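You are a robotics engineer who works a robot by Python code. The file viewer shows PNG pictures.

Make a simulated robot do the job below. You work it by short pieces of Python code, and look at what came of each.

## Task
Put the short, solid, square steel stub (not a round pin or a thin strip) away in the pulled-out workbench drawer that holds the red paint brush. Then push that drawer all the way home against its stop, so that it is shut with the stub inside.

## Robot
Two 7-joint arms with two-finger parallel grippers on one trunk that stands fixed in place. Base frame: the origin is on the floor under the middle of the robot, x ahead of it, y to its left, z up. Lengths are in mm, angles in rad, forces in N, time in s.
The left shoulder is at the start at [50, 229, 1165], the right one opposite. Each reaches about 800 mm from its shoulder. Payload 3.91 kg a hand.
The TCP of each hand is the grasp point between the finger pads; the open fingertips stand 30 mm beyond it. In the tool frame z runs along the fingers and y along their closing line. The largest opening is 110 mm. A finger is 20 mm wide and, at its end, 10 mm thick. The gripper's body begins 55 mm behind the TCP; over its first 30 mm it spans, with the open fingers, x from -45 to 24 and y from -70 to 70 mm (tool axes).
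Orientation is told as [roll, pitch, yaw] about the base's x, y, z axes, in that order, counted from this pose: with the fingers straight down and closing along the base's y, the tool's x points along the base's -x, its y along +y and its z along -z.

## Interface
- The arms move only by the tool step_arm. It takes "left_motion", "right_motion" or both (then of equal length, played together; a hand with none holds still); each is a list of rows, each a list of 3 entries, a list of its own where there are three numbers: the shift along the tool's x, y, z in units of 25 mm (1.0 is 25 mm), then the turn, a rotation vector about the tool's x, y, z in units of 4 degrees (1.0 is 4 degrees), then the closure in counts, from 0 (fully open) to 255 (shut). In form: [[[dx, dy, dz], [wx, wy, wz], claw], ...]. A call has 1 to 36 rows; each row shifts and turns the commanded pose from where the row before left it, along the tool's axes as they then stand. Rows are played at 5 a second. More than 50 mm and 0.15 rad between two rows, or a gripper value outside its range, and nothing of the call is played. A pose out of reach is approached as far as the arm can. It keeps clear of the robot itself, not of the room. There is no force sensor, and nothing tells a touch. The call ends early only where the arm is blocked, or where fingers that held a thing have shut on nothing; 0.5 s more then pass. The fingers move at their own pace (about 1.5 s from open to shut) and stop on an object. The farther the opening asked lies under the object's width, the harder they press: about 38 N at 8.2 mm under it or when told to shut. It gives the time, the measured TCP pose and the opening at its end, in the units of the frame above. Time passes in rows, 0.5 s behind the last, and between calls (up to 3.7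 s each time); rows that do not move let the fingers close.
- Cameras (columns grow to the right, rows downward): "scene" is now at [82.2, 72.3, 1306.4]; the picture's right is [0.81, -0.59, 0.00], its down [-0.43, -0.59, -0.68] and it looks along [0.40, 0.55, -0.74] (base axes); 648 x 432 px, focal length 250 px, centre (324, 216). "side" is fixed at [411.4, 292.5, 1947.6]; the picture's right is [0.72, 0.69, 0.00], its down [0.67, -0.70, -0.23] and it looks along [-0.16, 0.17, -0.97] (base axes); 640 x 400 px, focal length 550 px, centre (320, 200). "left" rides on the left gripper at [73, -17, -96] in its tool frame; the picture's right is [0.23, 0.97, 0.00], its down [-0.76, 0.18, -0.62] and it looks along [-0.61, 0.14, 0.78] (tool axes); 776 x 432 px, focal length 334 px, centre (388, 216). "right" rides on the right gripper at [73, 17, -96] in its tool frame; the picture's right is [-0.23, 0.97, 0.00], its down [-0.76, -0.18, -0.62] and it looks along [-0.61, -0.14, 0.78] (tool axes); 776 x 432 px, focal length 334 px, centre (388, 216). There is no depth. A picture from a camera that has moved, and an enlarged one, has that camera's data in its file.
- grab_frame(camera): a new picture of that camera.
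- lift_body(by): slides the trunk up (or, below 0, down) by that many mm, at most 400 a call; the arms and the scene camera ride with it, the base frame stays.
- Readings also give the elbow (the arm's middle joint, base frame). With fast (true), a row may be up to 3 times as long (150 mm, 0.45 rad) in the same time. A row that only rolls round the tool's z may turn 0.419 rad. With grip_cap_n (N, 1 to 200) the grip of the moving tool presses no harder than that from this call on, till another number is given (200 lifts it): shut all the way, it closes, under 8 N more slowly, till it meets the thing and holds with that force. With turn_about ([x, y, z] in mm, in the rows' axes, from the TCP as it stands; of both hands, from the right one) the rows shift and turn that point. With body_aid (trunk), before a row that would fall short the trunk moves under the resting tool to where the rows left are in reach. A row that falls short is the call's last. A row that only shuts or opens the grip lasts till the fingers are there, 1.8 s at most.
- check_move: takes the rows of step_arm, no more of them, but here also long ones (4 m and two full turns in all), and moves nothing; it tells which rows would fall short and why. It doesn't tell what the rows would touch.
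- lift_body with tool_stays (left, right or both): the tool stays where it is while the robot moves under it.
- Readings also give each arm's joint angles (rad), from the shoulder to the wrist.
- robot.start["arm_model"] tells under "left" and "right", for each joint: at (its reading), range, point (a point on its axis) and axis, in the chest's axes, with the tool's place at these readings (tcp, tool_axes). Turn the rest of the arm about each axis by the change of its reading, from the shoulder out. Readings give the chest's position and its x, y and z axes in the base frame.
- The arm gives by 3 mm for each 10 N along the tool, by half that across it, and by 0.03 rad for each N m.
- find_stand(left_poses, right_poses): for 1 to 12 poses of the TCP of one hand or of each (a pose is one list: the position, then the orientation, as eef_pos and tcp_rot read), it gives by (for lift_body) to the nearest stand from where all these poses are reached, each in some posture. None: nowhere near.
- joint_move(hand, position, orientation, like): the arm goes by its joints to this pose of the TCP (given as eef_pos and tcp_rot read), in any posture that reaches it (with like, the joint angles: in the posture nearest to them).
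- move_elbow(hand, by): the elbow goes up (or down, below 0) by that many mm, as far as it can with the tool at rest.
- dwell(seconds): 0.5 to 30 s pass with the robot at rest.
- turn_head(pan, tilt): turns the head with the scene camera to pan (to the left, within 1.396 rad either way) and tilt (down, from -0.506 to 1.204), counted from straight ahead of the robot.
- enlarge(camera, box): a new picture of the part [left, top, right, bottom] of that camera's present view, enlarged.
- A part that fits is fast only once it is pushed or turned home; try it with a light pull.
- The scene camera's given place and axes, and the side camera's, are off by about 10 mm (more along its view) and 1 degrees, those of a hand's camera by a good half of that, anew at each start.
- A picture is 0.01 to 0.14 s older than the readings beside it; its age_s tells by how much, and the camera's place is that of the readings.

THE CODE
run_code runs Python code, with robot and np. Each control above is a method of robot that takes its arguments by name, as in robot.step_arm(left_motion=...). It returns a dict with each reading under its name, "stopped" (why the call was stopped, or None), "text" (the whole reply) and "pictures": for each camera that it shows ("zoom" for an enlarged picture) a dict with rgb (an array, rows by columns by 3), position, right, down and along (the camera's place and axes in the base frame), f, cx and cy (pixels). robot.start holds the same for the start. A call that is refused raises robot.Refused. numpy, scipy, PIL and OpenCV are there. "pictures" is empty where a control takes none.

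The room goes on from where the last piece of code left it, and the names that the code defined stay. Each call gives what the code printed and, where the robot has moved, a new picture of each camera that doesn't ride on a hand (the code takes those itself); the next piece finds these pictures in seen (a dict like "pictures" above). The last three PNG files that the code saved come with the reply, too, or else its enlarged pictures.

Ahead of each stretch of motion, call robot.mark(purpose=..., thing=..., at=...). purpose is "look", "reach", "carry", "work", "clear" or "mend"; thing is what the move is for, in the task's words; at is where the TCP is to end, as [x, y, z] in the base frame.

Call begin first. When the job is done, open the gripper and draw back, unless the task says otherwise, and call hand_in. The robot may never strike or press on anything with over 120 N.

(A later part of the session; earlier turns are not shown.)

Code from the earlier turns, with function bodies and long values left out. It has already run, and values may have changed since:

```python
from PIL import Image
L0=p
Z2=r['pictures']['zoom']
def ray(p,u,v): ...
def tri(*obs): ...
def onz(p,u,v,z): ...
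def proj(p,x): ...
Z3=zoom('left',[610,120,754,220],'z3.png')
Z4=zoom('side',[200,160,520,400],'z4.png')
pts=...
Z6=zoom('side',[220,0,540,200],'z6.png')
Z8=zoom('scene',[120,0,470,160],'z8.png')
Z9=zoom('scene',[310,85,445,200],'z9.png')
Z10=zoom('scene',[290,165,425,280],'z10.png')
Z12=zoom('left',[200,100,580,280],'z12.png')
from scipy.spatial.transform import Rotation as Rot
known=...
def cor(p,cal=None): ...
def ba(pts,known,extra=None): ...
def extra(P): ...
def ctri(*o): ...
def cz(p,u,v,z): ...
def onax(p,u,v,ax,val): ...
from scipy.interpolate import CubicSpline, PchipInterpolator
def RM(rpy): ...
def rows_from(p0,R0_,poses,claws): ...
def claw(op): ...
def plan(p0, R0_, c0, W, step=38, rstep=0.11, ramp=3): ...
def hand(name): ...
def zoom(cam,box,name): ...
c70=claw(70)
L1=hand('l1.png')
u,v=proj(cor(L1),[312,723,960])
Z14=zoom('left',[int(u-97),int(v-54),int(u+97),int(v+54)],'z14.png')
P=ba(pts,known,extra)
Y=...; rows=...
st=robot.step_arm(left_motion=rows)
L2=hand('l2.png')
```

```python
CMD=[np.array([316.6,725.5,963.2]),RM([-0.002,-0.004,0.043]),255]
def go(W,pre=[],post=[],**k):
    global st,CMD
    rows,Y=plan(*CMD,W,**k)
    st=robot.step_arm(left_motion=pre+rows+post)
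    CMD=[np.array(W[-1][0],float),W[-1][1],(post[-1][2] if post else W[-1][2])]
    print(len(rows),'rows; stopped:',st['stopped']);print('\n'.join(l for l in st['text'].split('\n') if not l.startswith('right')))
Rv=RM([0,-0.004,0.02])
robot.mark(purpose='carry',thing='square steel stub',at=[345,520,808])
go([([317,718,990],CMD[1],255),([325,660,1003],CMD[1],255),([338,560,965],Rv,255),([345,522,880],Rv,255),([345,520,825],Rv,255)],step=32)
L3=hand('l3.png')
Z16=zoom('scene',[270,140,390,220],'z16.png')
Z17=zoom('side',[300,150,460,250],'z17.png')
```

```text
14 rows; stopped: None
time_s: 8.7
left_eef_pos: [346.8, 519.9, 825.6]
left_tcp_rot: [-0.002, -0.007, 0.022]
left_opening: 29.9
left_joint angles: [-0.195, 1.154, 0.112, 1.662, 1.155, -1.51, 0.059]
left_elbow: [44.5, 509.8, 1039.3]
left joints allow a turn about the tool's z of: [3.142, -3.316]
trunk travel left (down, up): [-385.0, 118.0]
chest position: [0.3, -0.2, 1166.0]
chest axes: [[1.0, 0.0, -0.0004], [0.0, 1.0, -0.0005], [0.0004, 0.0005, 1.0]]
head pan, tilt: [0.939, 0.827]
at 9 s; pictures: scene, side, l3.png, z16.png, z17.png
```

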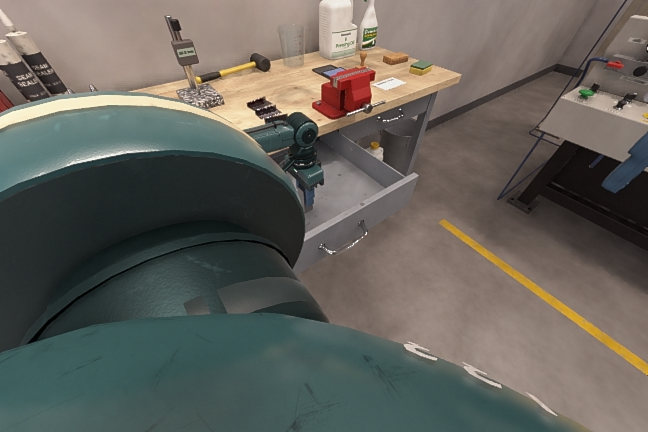

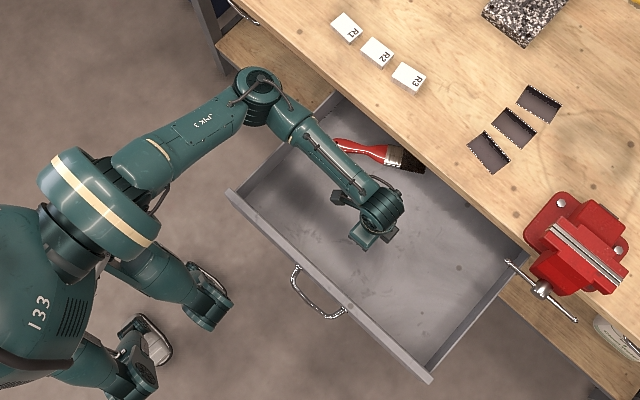

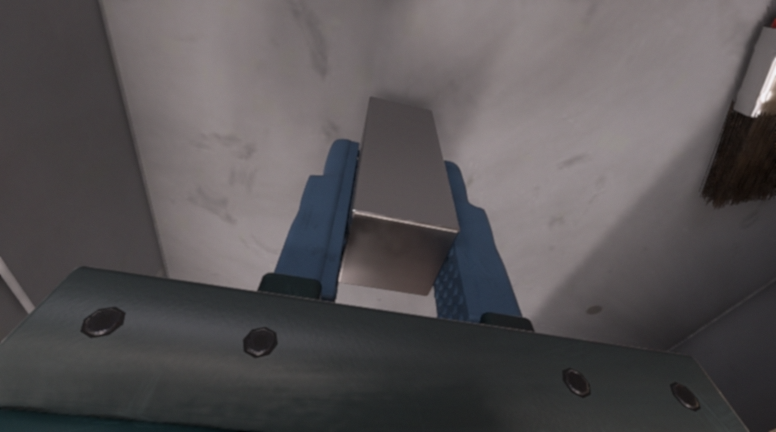

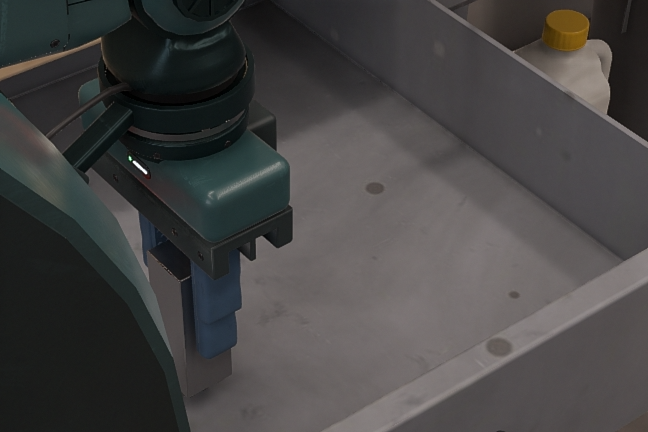

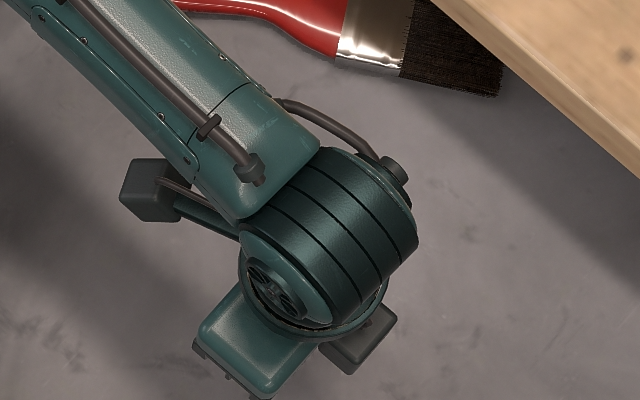

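```python
for p,n in ((L3,'floorspot3'),(L2,'floorspot'),(L2,'floorspot2'),(L2,'b--'),(L2,'b-+'),(L2,'t--'),(L2,'t-+')): print(n,proj(cor(p),P[n]))
print(ctri((L3,572,161),(Z12,671,50)))
pts['floorspot3'].append((L3,594,310));pts['floorspot'].append((L2,239,217));pts['floorspot2'].append((L2,123,195.5))
pts['b--'].append((L2,370,97));pts['b-+'].append((L2,432,110))
P=ba(pts,known,extra)
zf=P['floorspot'][2]
xw=cz(Z9,353,388,zf)[0];print(xw,onax(Z9,427,347,0,xw),onax(Z9,166,171,0,xw))
xw=cz(L1,102,195,zf)[0];print(xw,onax(L1,55,235,0,xw))
```

```text
floorspot3 [594.2 307.5]
floorspot [239.7 217.1]
floorspot2 [123.  195.7]
b-- [369.   97.6]
b-+ [429.5 111.4]
t-- [349.1 211.9]
t-+ [454.8 230.9]
(array([341.6, 621.7, 749.1]), [0.2, 0.2])
cost 34.252924711256114 106
side [-0.171 -0.886 -1.048  0.003  0.002  0.009]
scene [-4.116  6.4    3.135 -0.008  0.006  0.001]
left [-0.044 -2.267  6.067 -0.005 -0.009 -0.004]
right [ 0.17  -2.26   3.044 -0.013 -0.015 -0.005]
t-- [300.9 711.7 983.5] [0.7 0.5 1.1]
t-+ [299.8 740.8 983.1] [0.7 0.6 1.2]
t++ [328.2 741.2 984.3] [0.8 0.8 1.2]
t+- [329.9 713.  983.8] [0.7 0.5 1. ]
b+- [329.9 713.4 899.4] [0.8 0.6 1.2]
b-- [301.  712.5 899.2] [0.8 0.6 1.2]
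knot [385.  718.  899.1] [0.8 0.6 1.1]
frontspot [419.7 370.7 854.3] [1.  0.9 1.4]
floorspot [538.2 600.8 744.6] [1.4 1.2 1.4]
floorspot2 [542.3 472.2 744.5] [1.4 1.1 1.4]
floorspot3 [461.6 723.2 744.7] [1.2 1.4 1.4]
frontcorner [626.4 363.6 854.2] [1.7 1.2 1.8]
frontcorner_in [626.1 378.9 853.8] [1.4 1.  1.3]
h1 [286.1 359.8 795.9] [1.3 1.2 2.1]
h2 [415.4 361.3 795.8] [1.5 1.  2.1]
frontcorner_bot [619.1 356.3 752.5] [3.5 2.8 4.3]
wallspot [616.5 635.5 800.9] [4.2 3.5 4.4]
b-+ [299.9 741.3 898.3] [0.7 0.6 1.3]
617.1 [617.1 396.6 829.2] [617.1 728.5 830.5]
619.1 [619.1 384.3 829.7]
at 9 s; pictures: none, as the robot has not moved
```

```python
robot.mark(purpose='carry',thing='square steel stub',at=[345,520,807])
go([([345,520,807],Rv,255)],step=8,ramp=2)
L4=hand('l4.png')
Z18=zoom('scene',[270,150,390,230],'z18.png')
```

```text
4 rows; stopped: None
time_s: 9.8
left_eef_pos: [345.1, 521.8, 809.5]
left_tcp_rot: [0.001, -0.007, 0.02]
left_opening: 29.9
left_joint angles: [-0.183, 1.131, 0.079, 1.634, 1.131, -1.48, 0.045]
left_elbow: [45.4, 509.3, 1034.4]
left joints allow a turn about the tool's z of: [3.142, -4.538]
trunk travel left (down, up): [-385.0, 118.0]
chest position: [-0.2, -0.7, 1166.1]
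chest axes: [[1.0, 0.0, 0.0002], [0.0, 1.0, 0.0002], [-0.0002, -0.0002, 1.0]]
head pan, tilt: [0.939, 0.827]
at 10 s; pictures: scene, side, l4.png, z18.png
```

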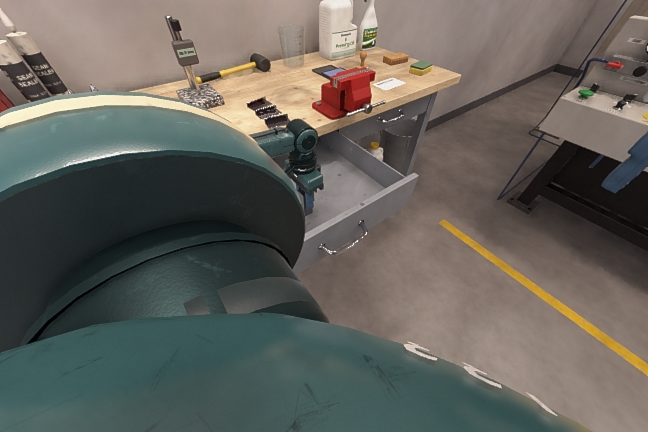

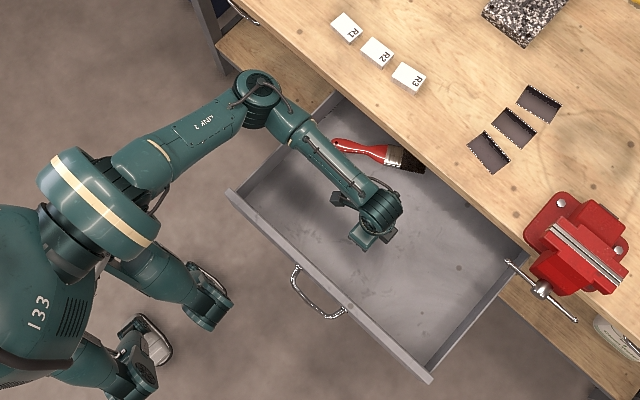

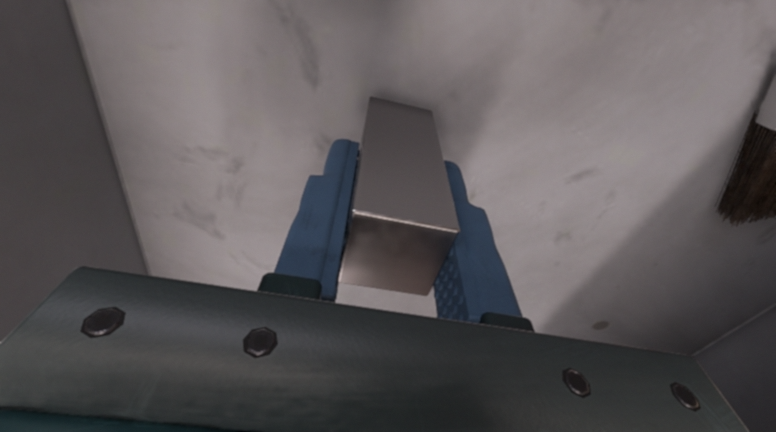

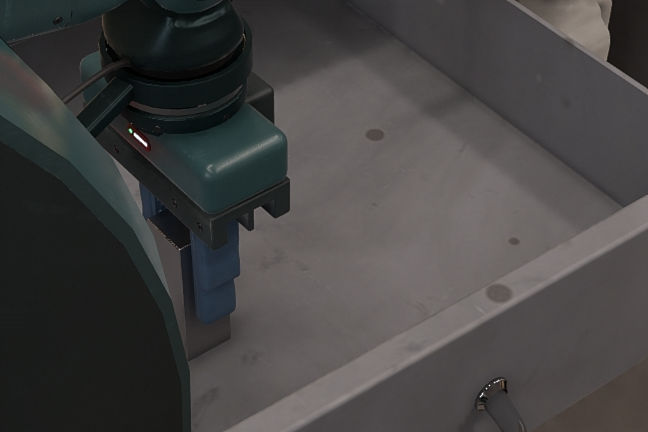

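```python
c64=claw(64)
def Rr(deg): return RM([np.radians(deg),0,0])
W=[([345,520,850],Rv,c64),([345,512,890],Rr(2),c64),([347,440,918],Rr(20),150),([350,335,908],Rr(45),220),([351,272,862],Rr(63),255),([351,260,809],Rr(70),255)]
rows,Y=plan(CMD[0],CMD[1],c64,W,step=34,rstep=.12)
print(Y.round(1));ck=robot.check_move(left_motion=rows)['text'];print(ck)
if 'every row is in reach' in ck:
    robot.mark(purpose='clear',thing='square steel stub',at=[345,512,890])
    st=robot.step_arm(left_motion=[[[0,0,0],[0,0,0],c64]]);CMD[2]=c64;print(st['left_eef_pos'],st['left_opening'])
    L5=hand('l5.png')
    robot.mark(purpose='reach',thing='handle of the pulled-out drawer',at=[351,260,809])
    go(W,step=34,rstep=.12)
    L6=hand('l6.png')
    Z19=zoom('side',[260,170,500,320],'z19.png')
```

```text
[[345.  520.  814.7   0.    0.    0.  107. ]
 [345.  520.  833.4   0.    0.    0.  107. ]
 [345.  519.1 863.1   0.    0.   -0.  107. ]
 [345.  509.  894.    0.    0.   -0.  107.7]
 [345.7 482.8 909.2   0.2   0.   -0.  122.4]
 [346.5 456.1 916.5   0.3   0.   -0.  139.6]
 [347.3 428.8 917.9   0.4   0.   -0.  157.2]
 [348.2 400.2 916.4   0.5   0.   -0.  176.5]
 [349.1 371.4 913.6   0.6   0.   -0.  196.4]
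 [349.8 343.9 909.6   0.7   0.   -0.  214.5]
 [350.3 318.2 902.4   0.9   0.   -0.  230.3]
 [350.7 293.2 886.9   1.    0.   -0.  245.6]
 [351.  272.6 863.2   1.1   0.   -0.  255. ]
 [351.  263.  835.2   1.2   0.   -0.  255. ]
 [351.  260.3 816.7   1.2   0.   -0.  255. ]
 [351.  260.  809.    1.2   0.   -0.  255. ]]
every row is in reach
[344.6, 521.3, 807.3] 64.1
16 rows; stopped: None
time_s: 14.5
left_eef_pos: [352.2, 261.3, 807.8]
left_tcp_rot: [1.222, -0.004, 0.006]
left_opening: 0.0
left_joint angles: [1.365, 0.246, -2.346, 1.637, 1.271, -2.007, 1.616]
left_elbow: [344.3, 286.9, 1091.5]
left joints allow a turn about the tool's z of: [4.538, -1.396]
trunk travel left (down, up): [-385.0, 118.0]
chest position: [0.5, 0.3, 1165.4]
chest axes: [[1.0, 0.0, -0.0001], [0.0, 1.0, 0.0], [0.0001, 0.0, 1.0]]
head pan, tilt: [0.939, 0.827]
at 14 s; pictures: scene, side, l5.png, l6.png, z19.png
```

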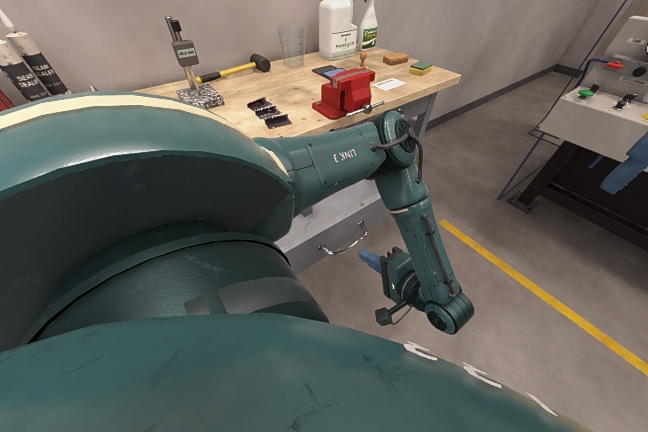

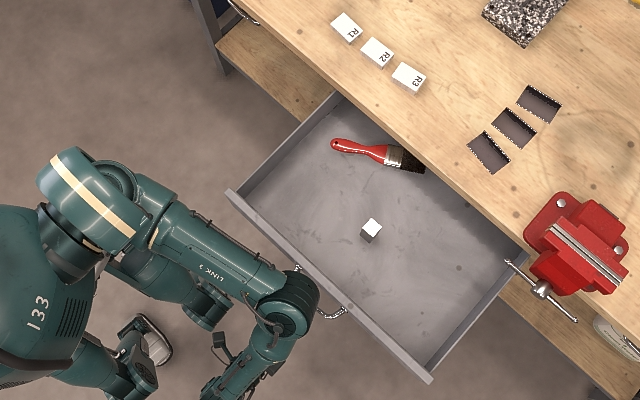

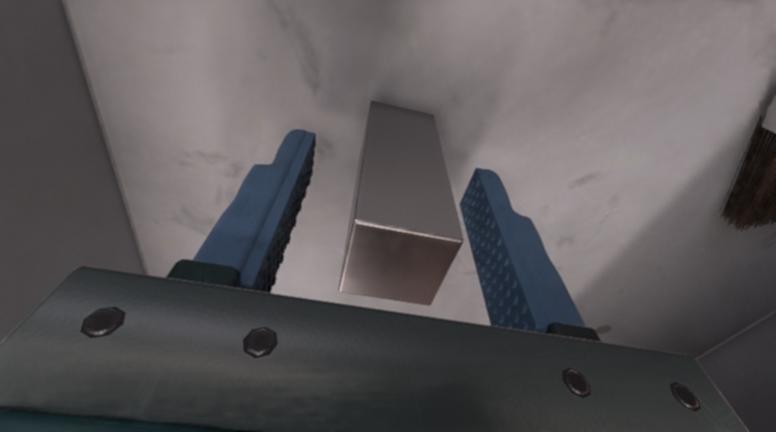

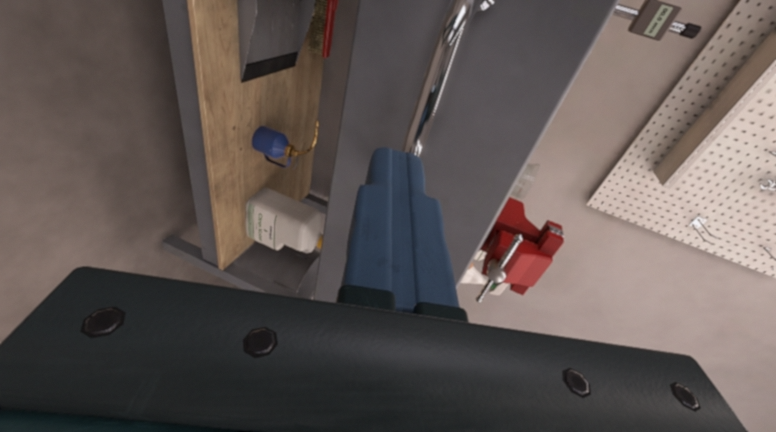

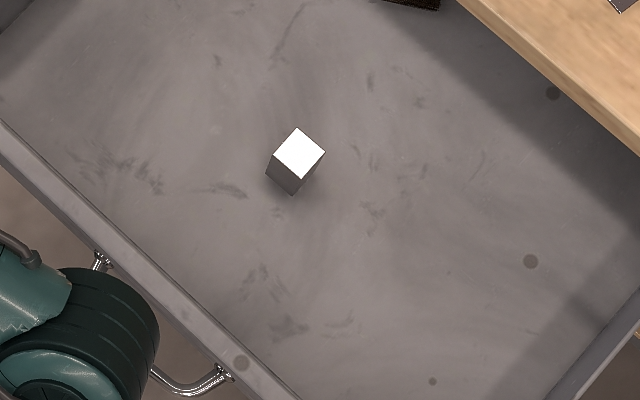

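```python
Z20=zoom('left',[300,0,600,167],'z20.png')
Z21=zoom('scene',[300,205,420,285],'z21.png')
print('bar',cz(Z4,235,238,796),cz(Z10,300,303,796),cz(L0,335,82,796))
print('bar from hand',onax(L6,432,80,1,320),onax(L6,411,140,1,320),onax(L6,485,2,1,360))
print('closed feet',cz(Z9,327,129,796),cz(Z9,407,97,796),'open',cz(Z10,189,306,796),cz(Z10,337,217,796))
print('bench edge',cz(Z6,28,0,899.5),cz(Z6,500,398,899.5),cz(Z2,285,362,899.5),cz(Z8,631,138,899.5),cz(L1,350,0,899.5),cz(L1,297,296,899.5))
print('wall',cz(Z4,436,355,830),cz(Z4,602,159,830),cz(Z9,429,346,830),cz(Z9,168,170,830),cz(Z12,298,324,830),cz(Z12,640,383,830))
print('front',cz(Z4,95,56,854),cz(Z4,435,374,854))
rows,Y=plan(*CMD,[([351,660,808],Rr(70),255)],step=20,ramp=5);print(len(rows),robot.check_move(left_motion=rows)['text'])
Z22=zoom('side',[180,0,340,100],'z22.png')
```

```text
bar [353.2 320.8 796. ] [345.8 320.  796. ] [354.8 322.8 796. ]
bar from hand [322.1 320.  798.5] [351.4 320.  797.3] [292.  360.  804.9]
closed feet [858.6 743.  796. ] [990.1 743.7 796. ] open [285.9 361.  796. ] [415.2 360.9 796. ]
bench edge [-200.9  673.4  899.5] [450.9 680.5 899.5] [311.5 682.  899.5] [1291.2  686.3  899.5] [271.4 686.2 899.5] [558.5 687.5 899.5]
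wall [618.6 383.  830. ] [617.5 697.4 830. ] [618.4 396.  830. ] [620.4 729.5 830. ] [619.8 381.3 830. ] [620.1 708.6 830. ]
front [ 78.3 361.5 854. ] [626.7 364.6 854. ]
25 every row is in reach
at 14 s; pictures: scene, side, z20.png, z21.png, z22.png
```

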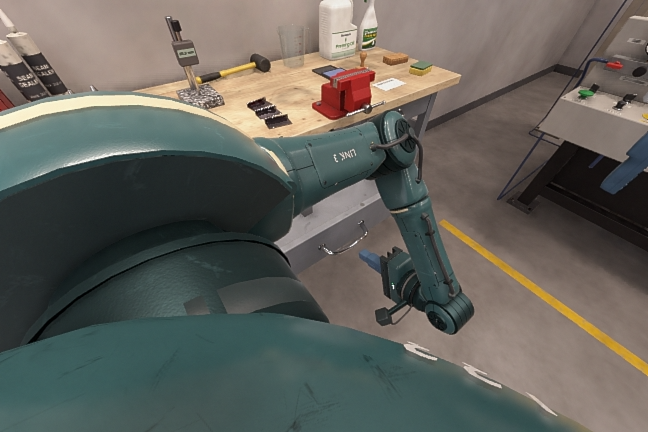

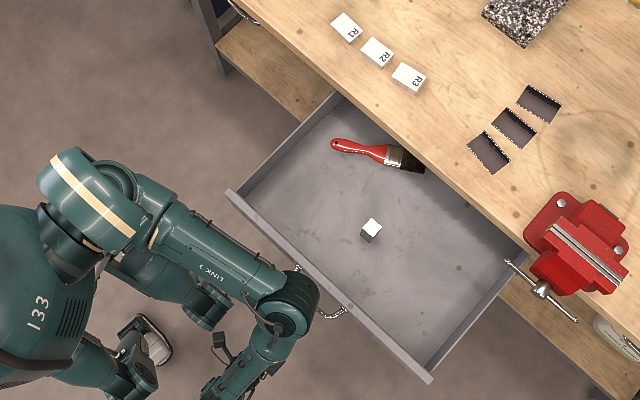

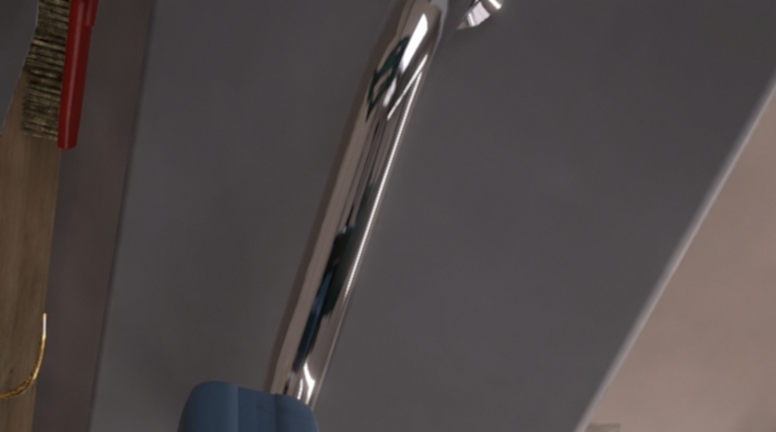

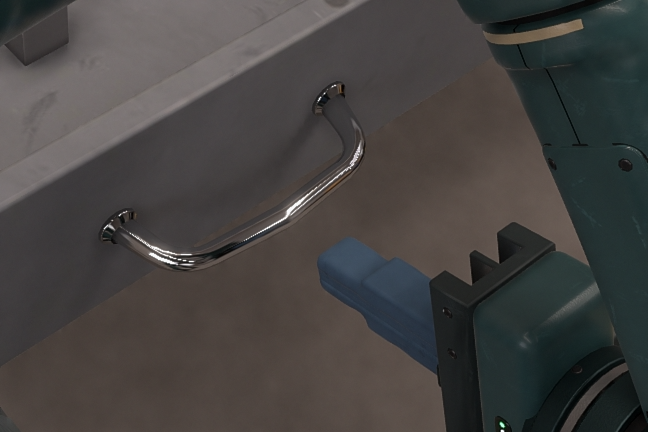

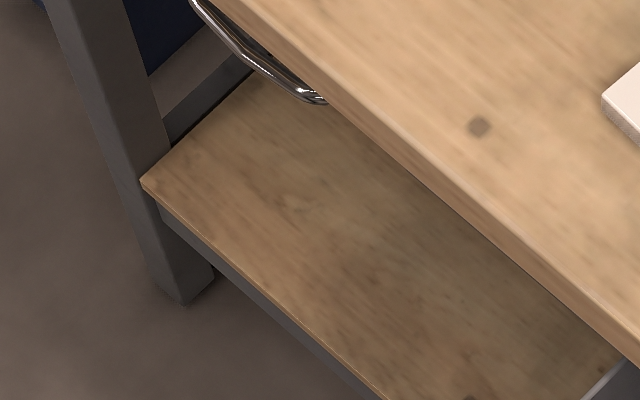

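```python
robot.mark(purpose='work',thing='pulled-out workbench drawer',at=[351,669,810])
go([([351,285,810],Rr(70),255),([351,645,810],Rr(70),255)],step=17,ramp=6)
L7=hand('l7.png')
Z23=zoom('side',[280,50,560,225],'z23.png')
Z24=zoom('scene',[250,90,430,210],'z24.png')
```

```text
29 rows; stopped: None
time_s: 20.7
left_eef_pos: [351.3, 642.0, 811.1]
left_tcp_rot: [1.217, -0.003, 0.002]
left_opening: 0.0
left_joint angles: [1.232, 1.19, -2.145, 1.47, 0.419, -1.504, 0.948]
left_elbow: [168.8, 509.9, 1110.7]
left joints allow a turn about the tool's z of: [4.014, -2.094]
trunk travel left (down, up): [-385.0, 118.0]
chest position: [-0.6, -1.0, 1164.2]
chest axes: [[1.0, 0.0, 0.0003], [0.0, 1.0, 0.0009], [-0.0003, -0.0009, 1.0]]
head pan, tilt: [0.939, 0.827]
at 21 s; pictures: scene, side, l7.png, z23.png, z24.png
```

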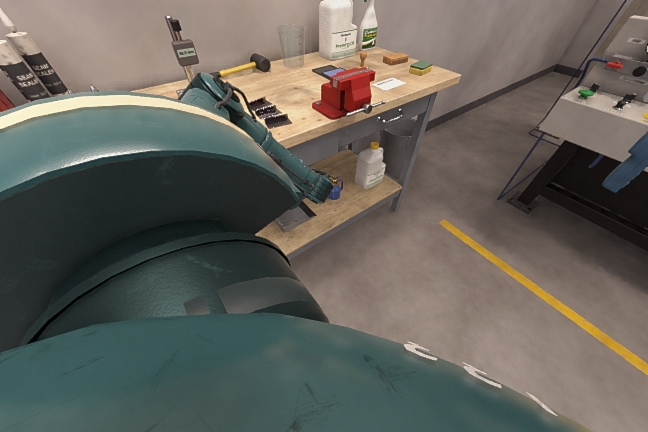

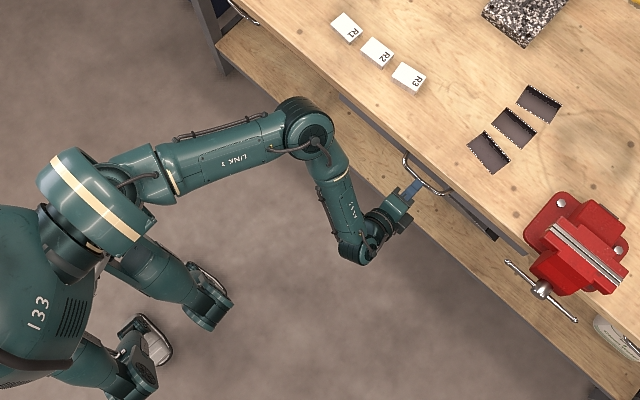

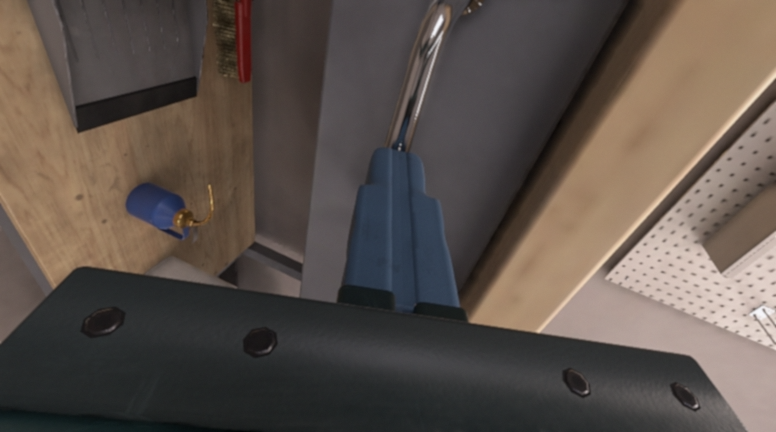

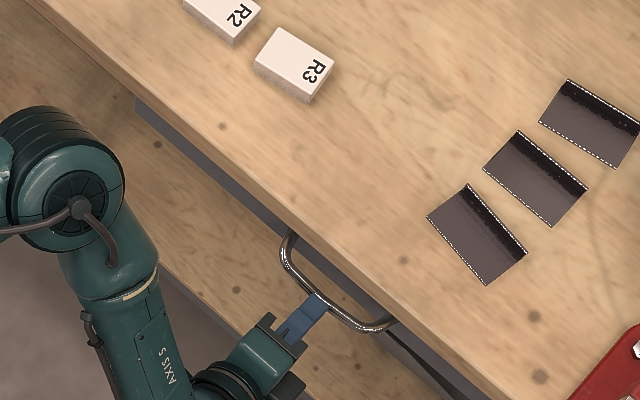

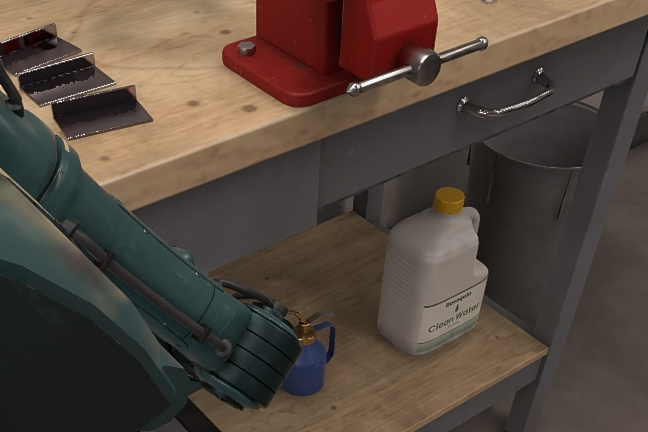

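```python
Z25=zoom('scene',[284,112,392,184],'z25.png')
for z in (738,742): print(cz(Z24,317,225,z),cz(Z24,319,207,z),cz(Z24,600,91,z),cz(Z10,100,410,z))
print(cz(Z23,320,298,797),cz(Z22,260,62,797))
```

```text
[626.9 718.8 738. ] [650.8 745.1 738. ] [1126.5  741.3  738. ] [212.6 361.3 738. ]
[623.  714.2 742. ] [646.8 740.3 742. ] [1119.   736.5  742. ] [211.6 359.3 742. ]
[348.9 676.2 797. ] [-212.7  699.4  797. ]
at 21 s; pictures: z25.png
```

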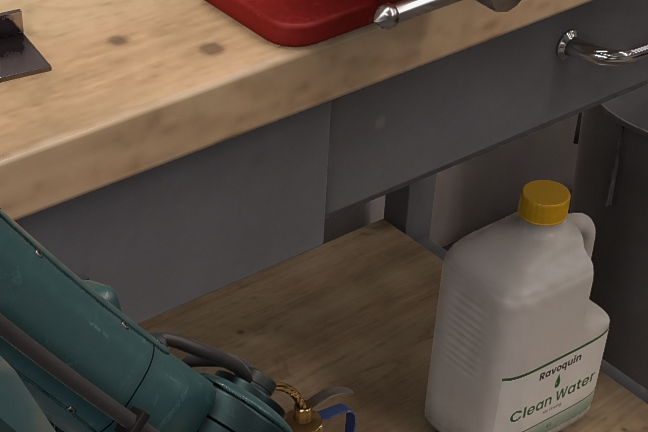

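```python
print(cz(Z25,323,243,740),cz(Z25,326,213,740))
robot.mark(purpose='work',thing='pulled-out workbench drawer',at=[351,670,810])
go([([351,677,810],Rr(70),255)],step=6,ramp=2)
L8=hand('l8.png')
Z26=zoom('scene',[284,112,392,184],'z26.png')
Z27=zoom('side',[280,50,560,225],'z27.png')
```

```text
[624.3 717.  740. ] [647.9 743.4 740. ]
7 rows; stopped: None
time_s: 22.3
left_eef_pos: [350.8, 666.8, 809.4]
left_tcp_rot: [1.207, 0.002, 0.0]
left_opening: 0.0
left_joint angles: [1.215, 1.204, -2.135, 1.396, 0.417, -1.419, 0.913]
left_elbow: [165.8, 511.3, 1110.0]
left joints allow a turn about the tool's z of: [4.014, -2.269]
trunk travel left (down, up): [-385.0, 118.0]
chest position: [0.4, -1.4, 1164.5]
chest axes: [[1.0, 0.0, 0.0006], [0.0, 1.0, 0.0022], [-0.0006, -0.0022, 1.0]]
head pan, tilt: [0.939, 0.827]
at 22 s; pictures: scene, side, l8.png, z26.png, z27.png
```

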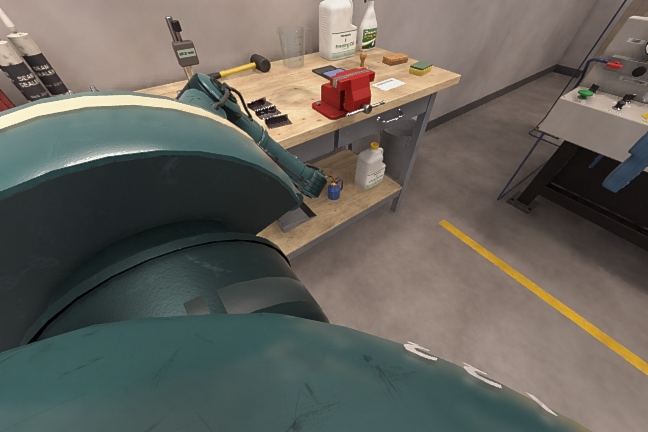

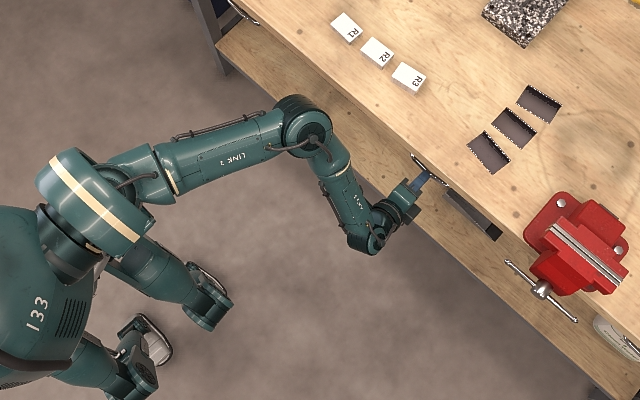

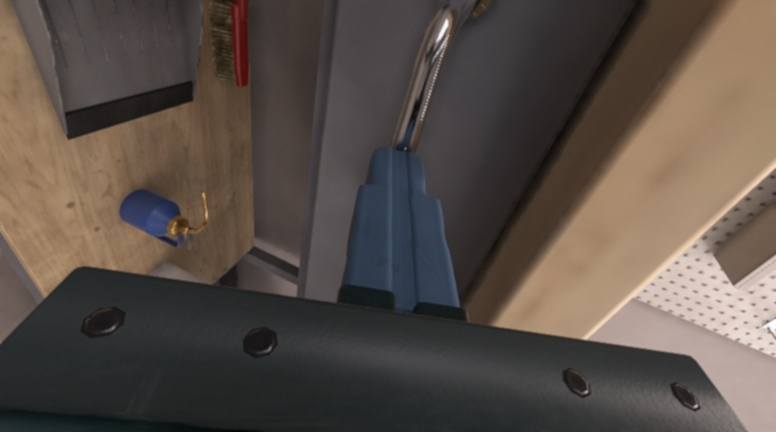

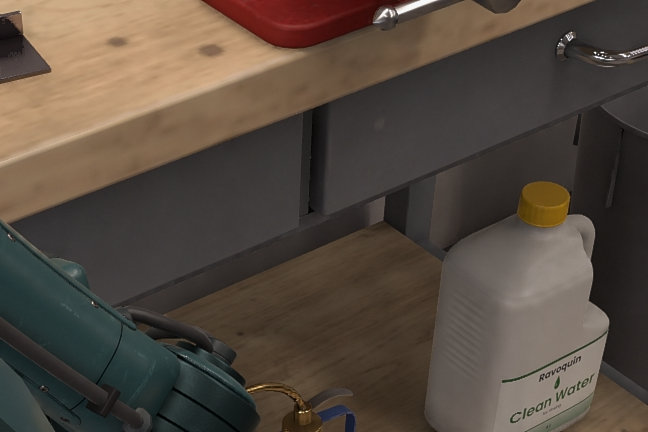

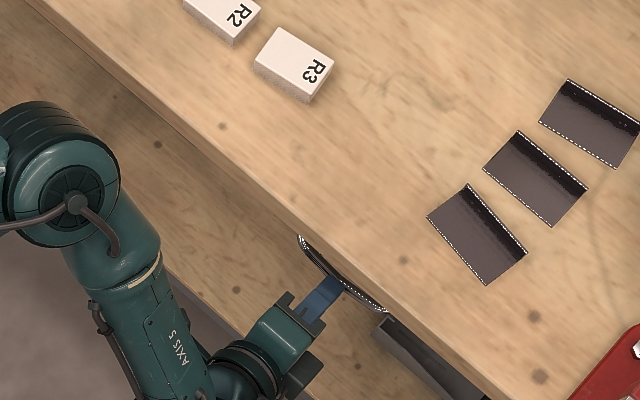

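```python
im=Z26['rgb'][80:330,100:520].astype(float)
im=np.clip((im-25)*3.2,0,255).astype('uint8')
Image.fromarray(im).resize((1260,750),Image.BICUBIC).save('flush.png')
print(cz(Z26,298,224,740),cz(Z26,326,213,740),cz(Z26,130,297,740),cz(Z26,590,103,740))
```

```text
[625.6 744.8 740. ] [648.9 744.1 740. ] [490.1 742.5 740. ] [897.4 743.3 740. ]
at 22 s; pictures: flush.png
```

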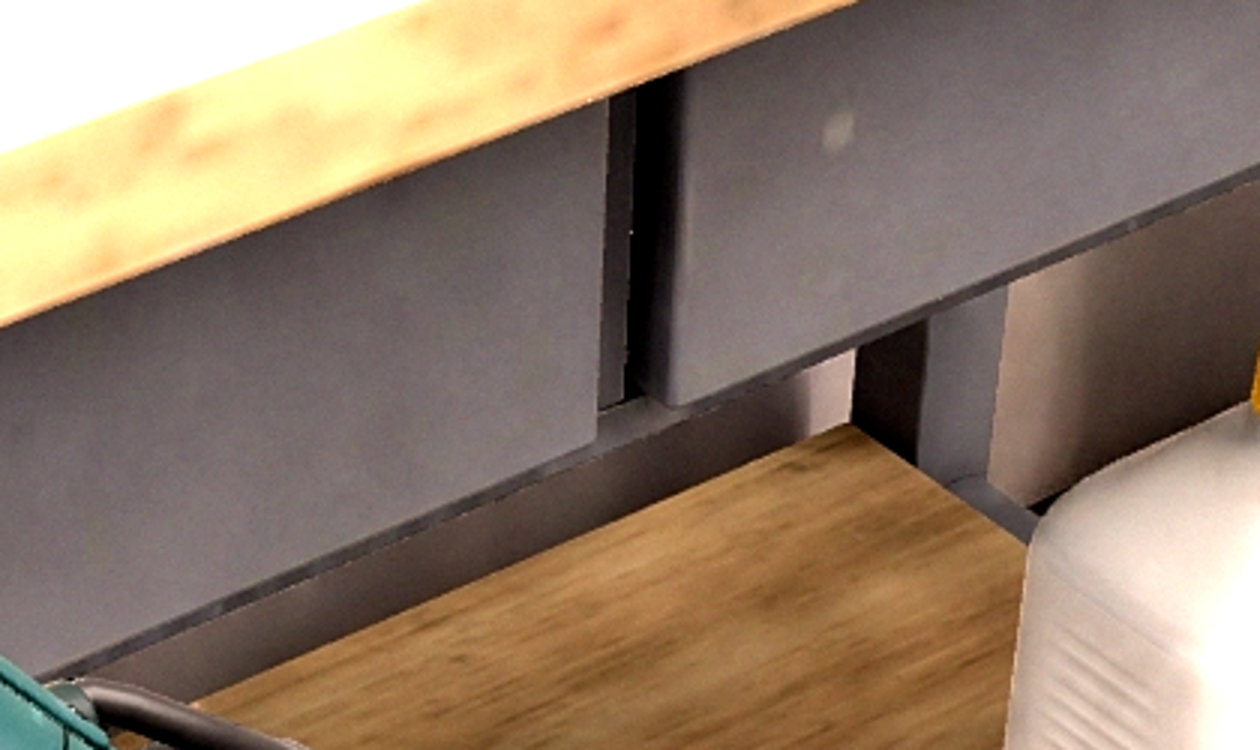

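```python
robot.mark(purpose='clear',thing='shut workbench drawer',at=[351,510,850])
go([([351,630,815],Rr(70),255),([351,510,850],Rr(70),0)],step=20,ramp=3)
L9=hand('l9.png')
Z28=zoom('scene',[284,112,392,184],'z28.png')
Z29=zoom('side',[200,0,560,225],'z29.png')
```

```text
12 rows; stopped: None
time_s: 25.0
left_eef_pos: [350.0, 509.1, 848.5]
left_tcp_rot: [1.217, -0.002, 0.001]
left_opening: 109.8
left_joint angles: [1.262, 1.11, -2.054, 1.826, 0.492, -1.929, 1.025]
left_elbow: [193.7, 500.9, 1109.7]
left joints allow a turn about the tool's z of: [4.189, -2.094]
trunk travel left (down, up): [-385.0, 118.0]
chest position: [0.3, -0.2, 1165.5]
chest axes: [[1.0, 0.0, 0.0], [0.0, 1.0, 0.0], [0.0, 0.0, 1.0]]
head pan, tilt: [0.939, 0.827]
at 25 s; pictures: scene, side, l9.png, z28.png, z29.png
```

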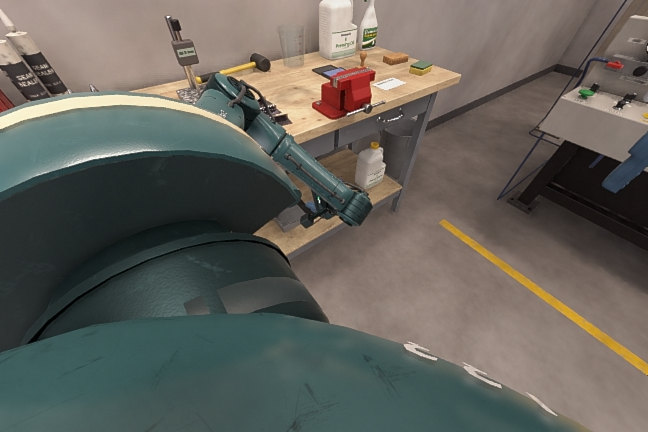

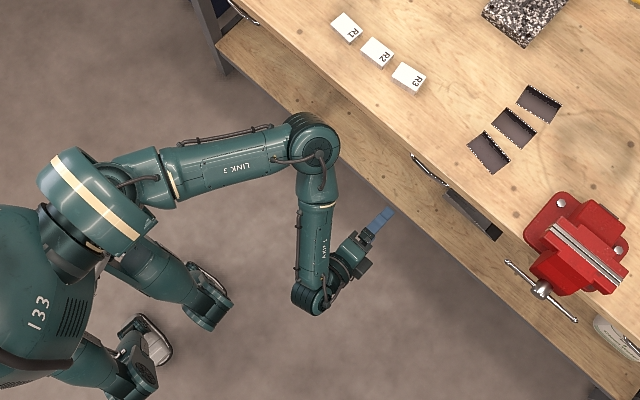

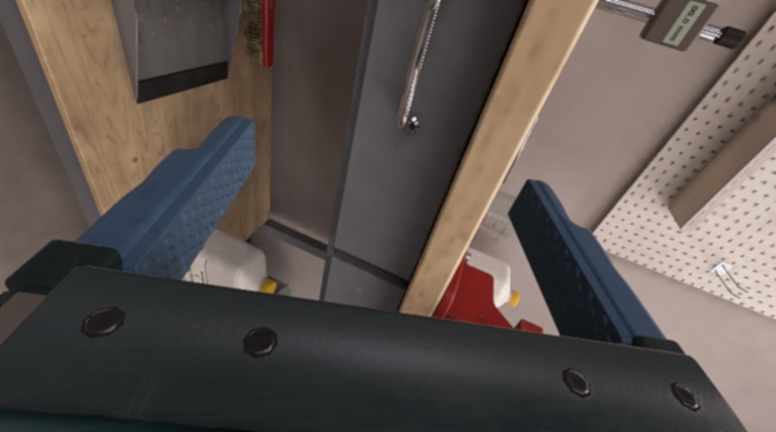

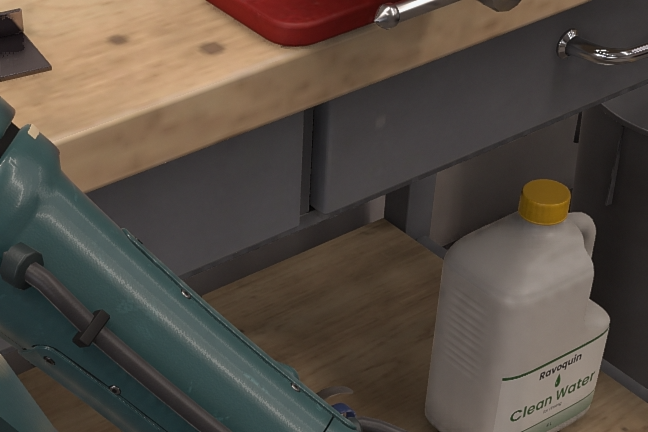

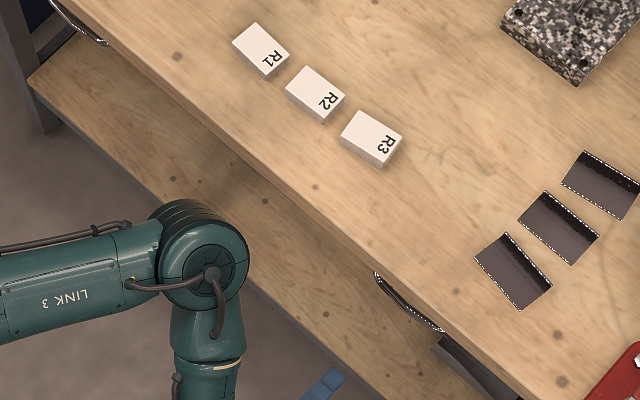

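Request:
hand_in()

```text
Handed in.
```

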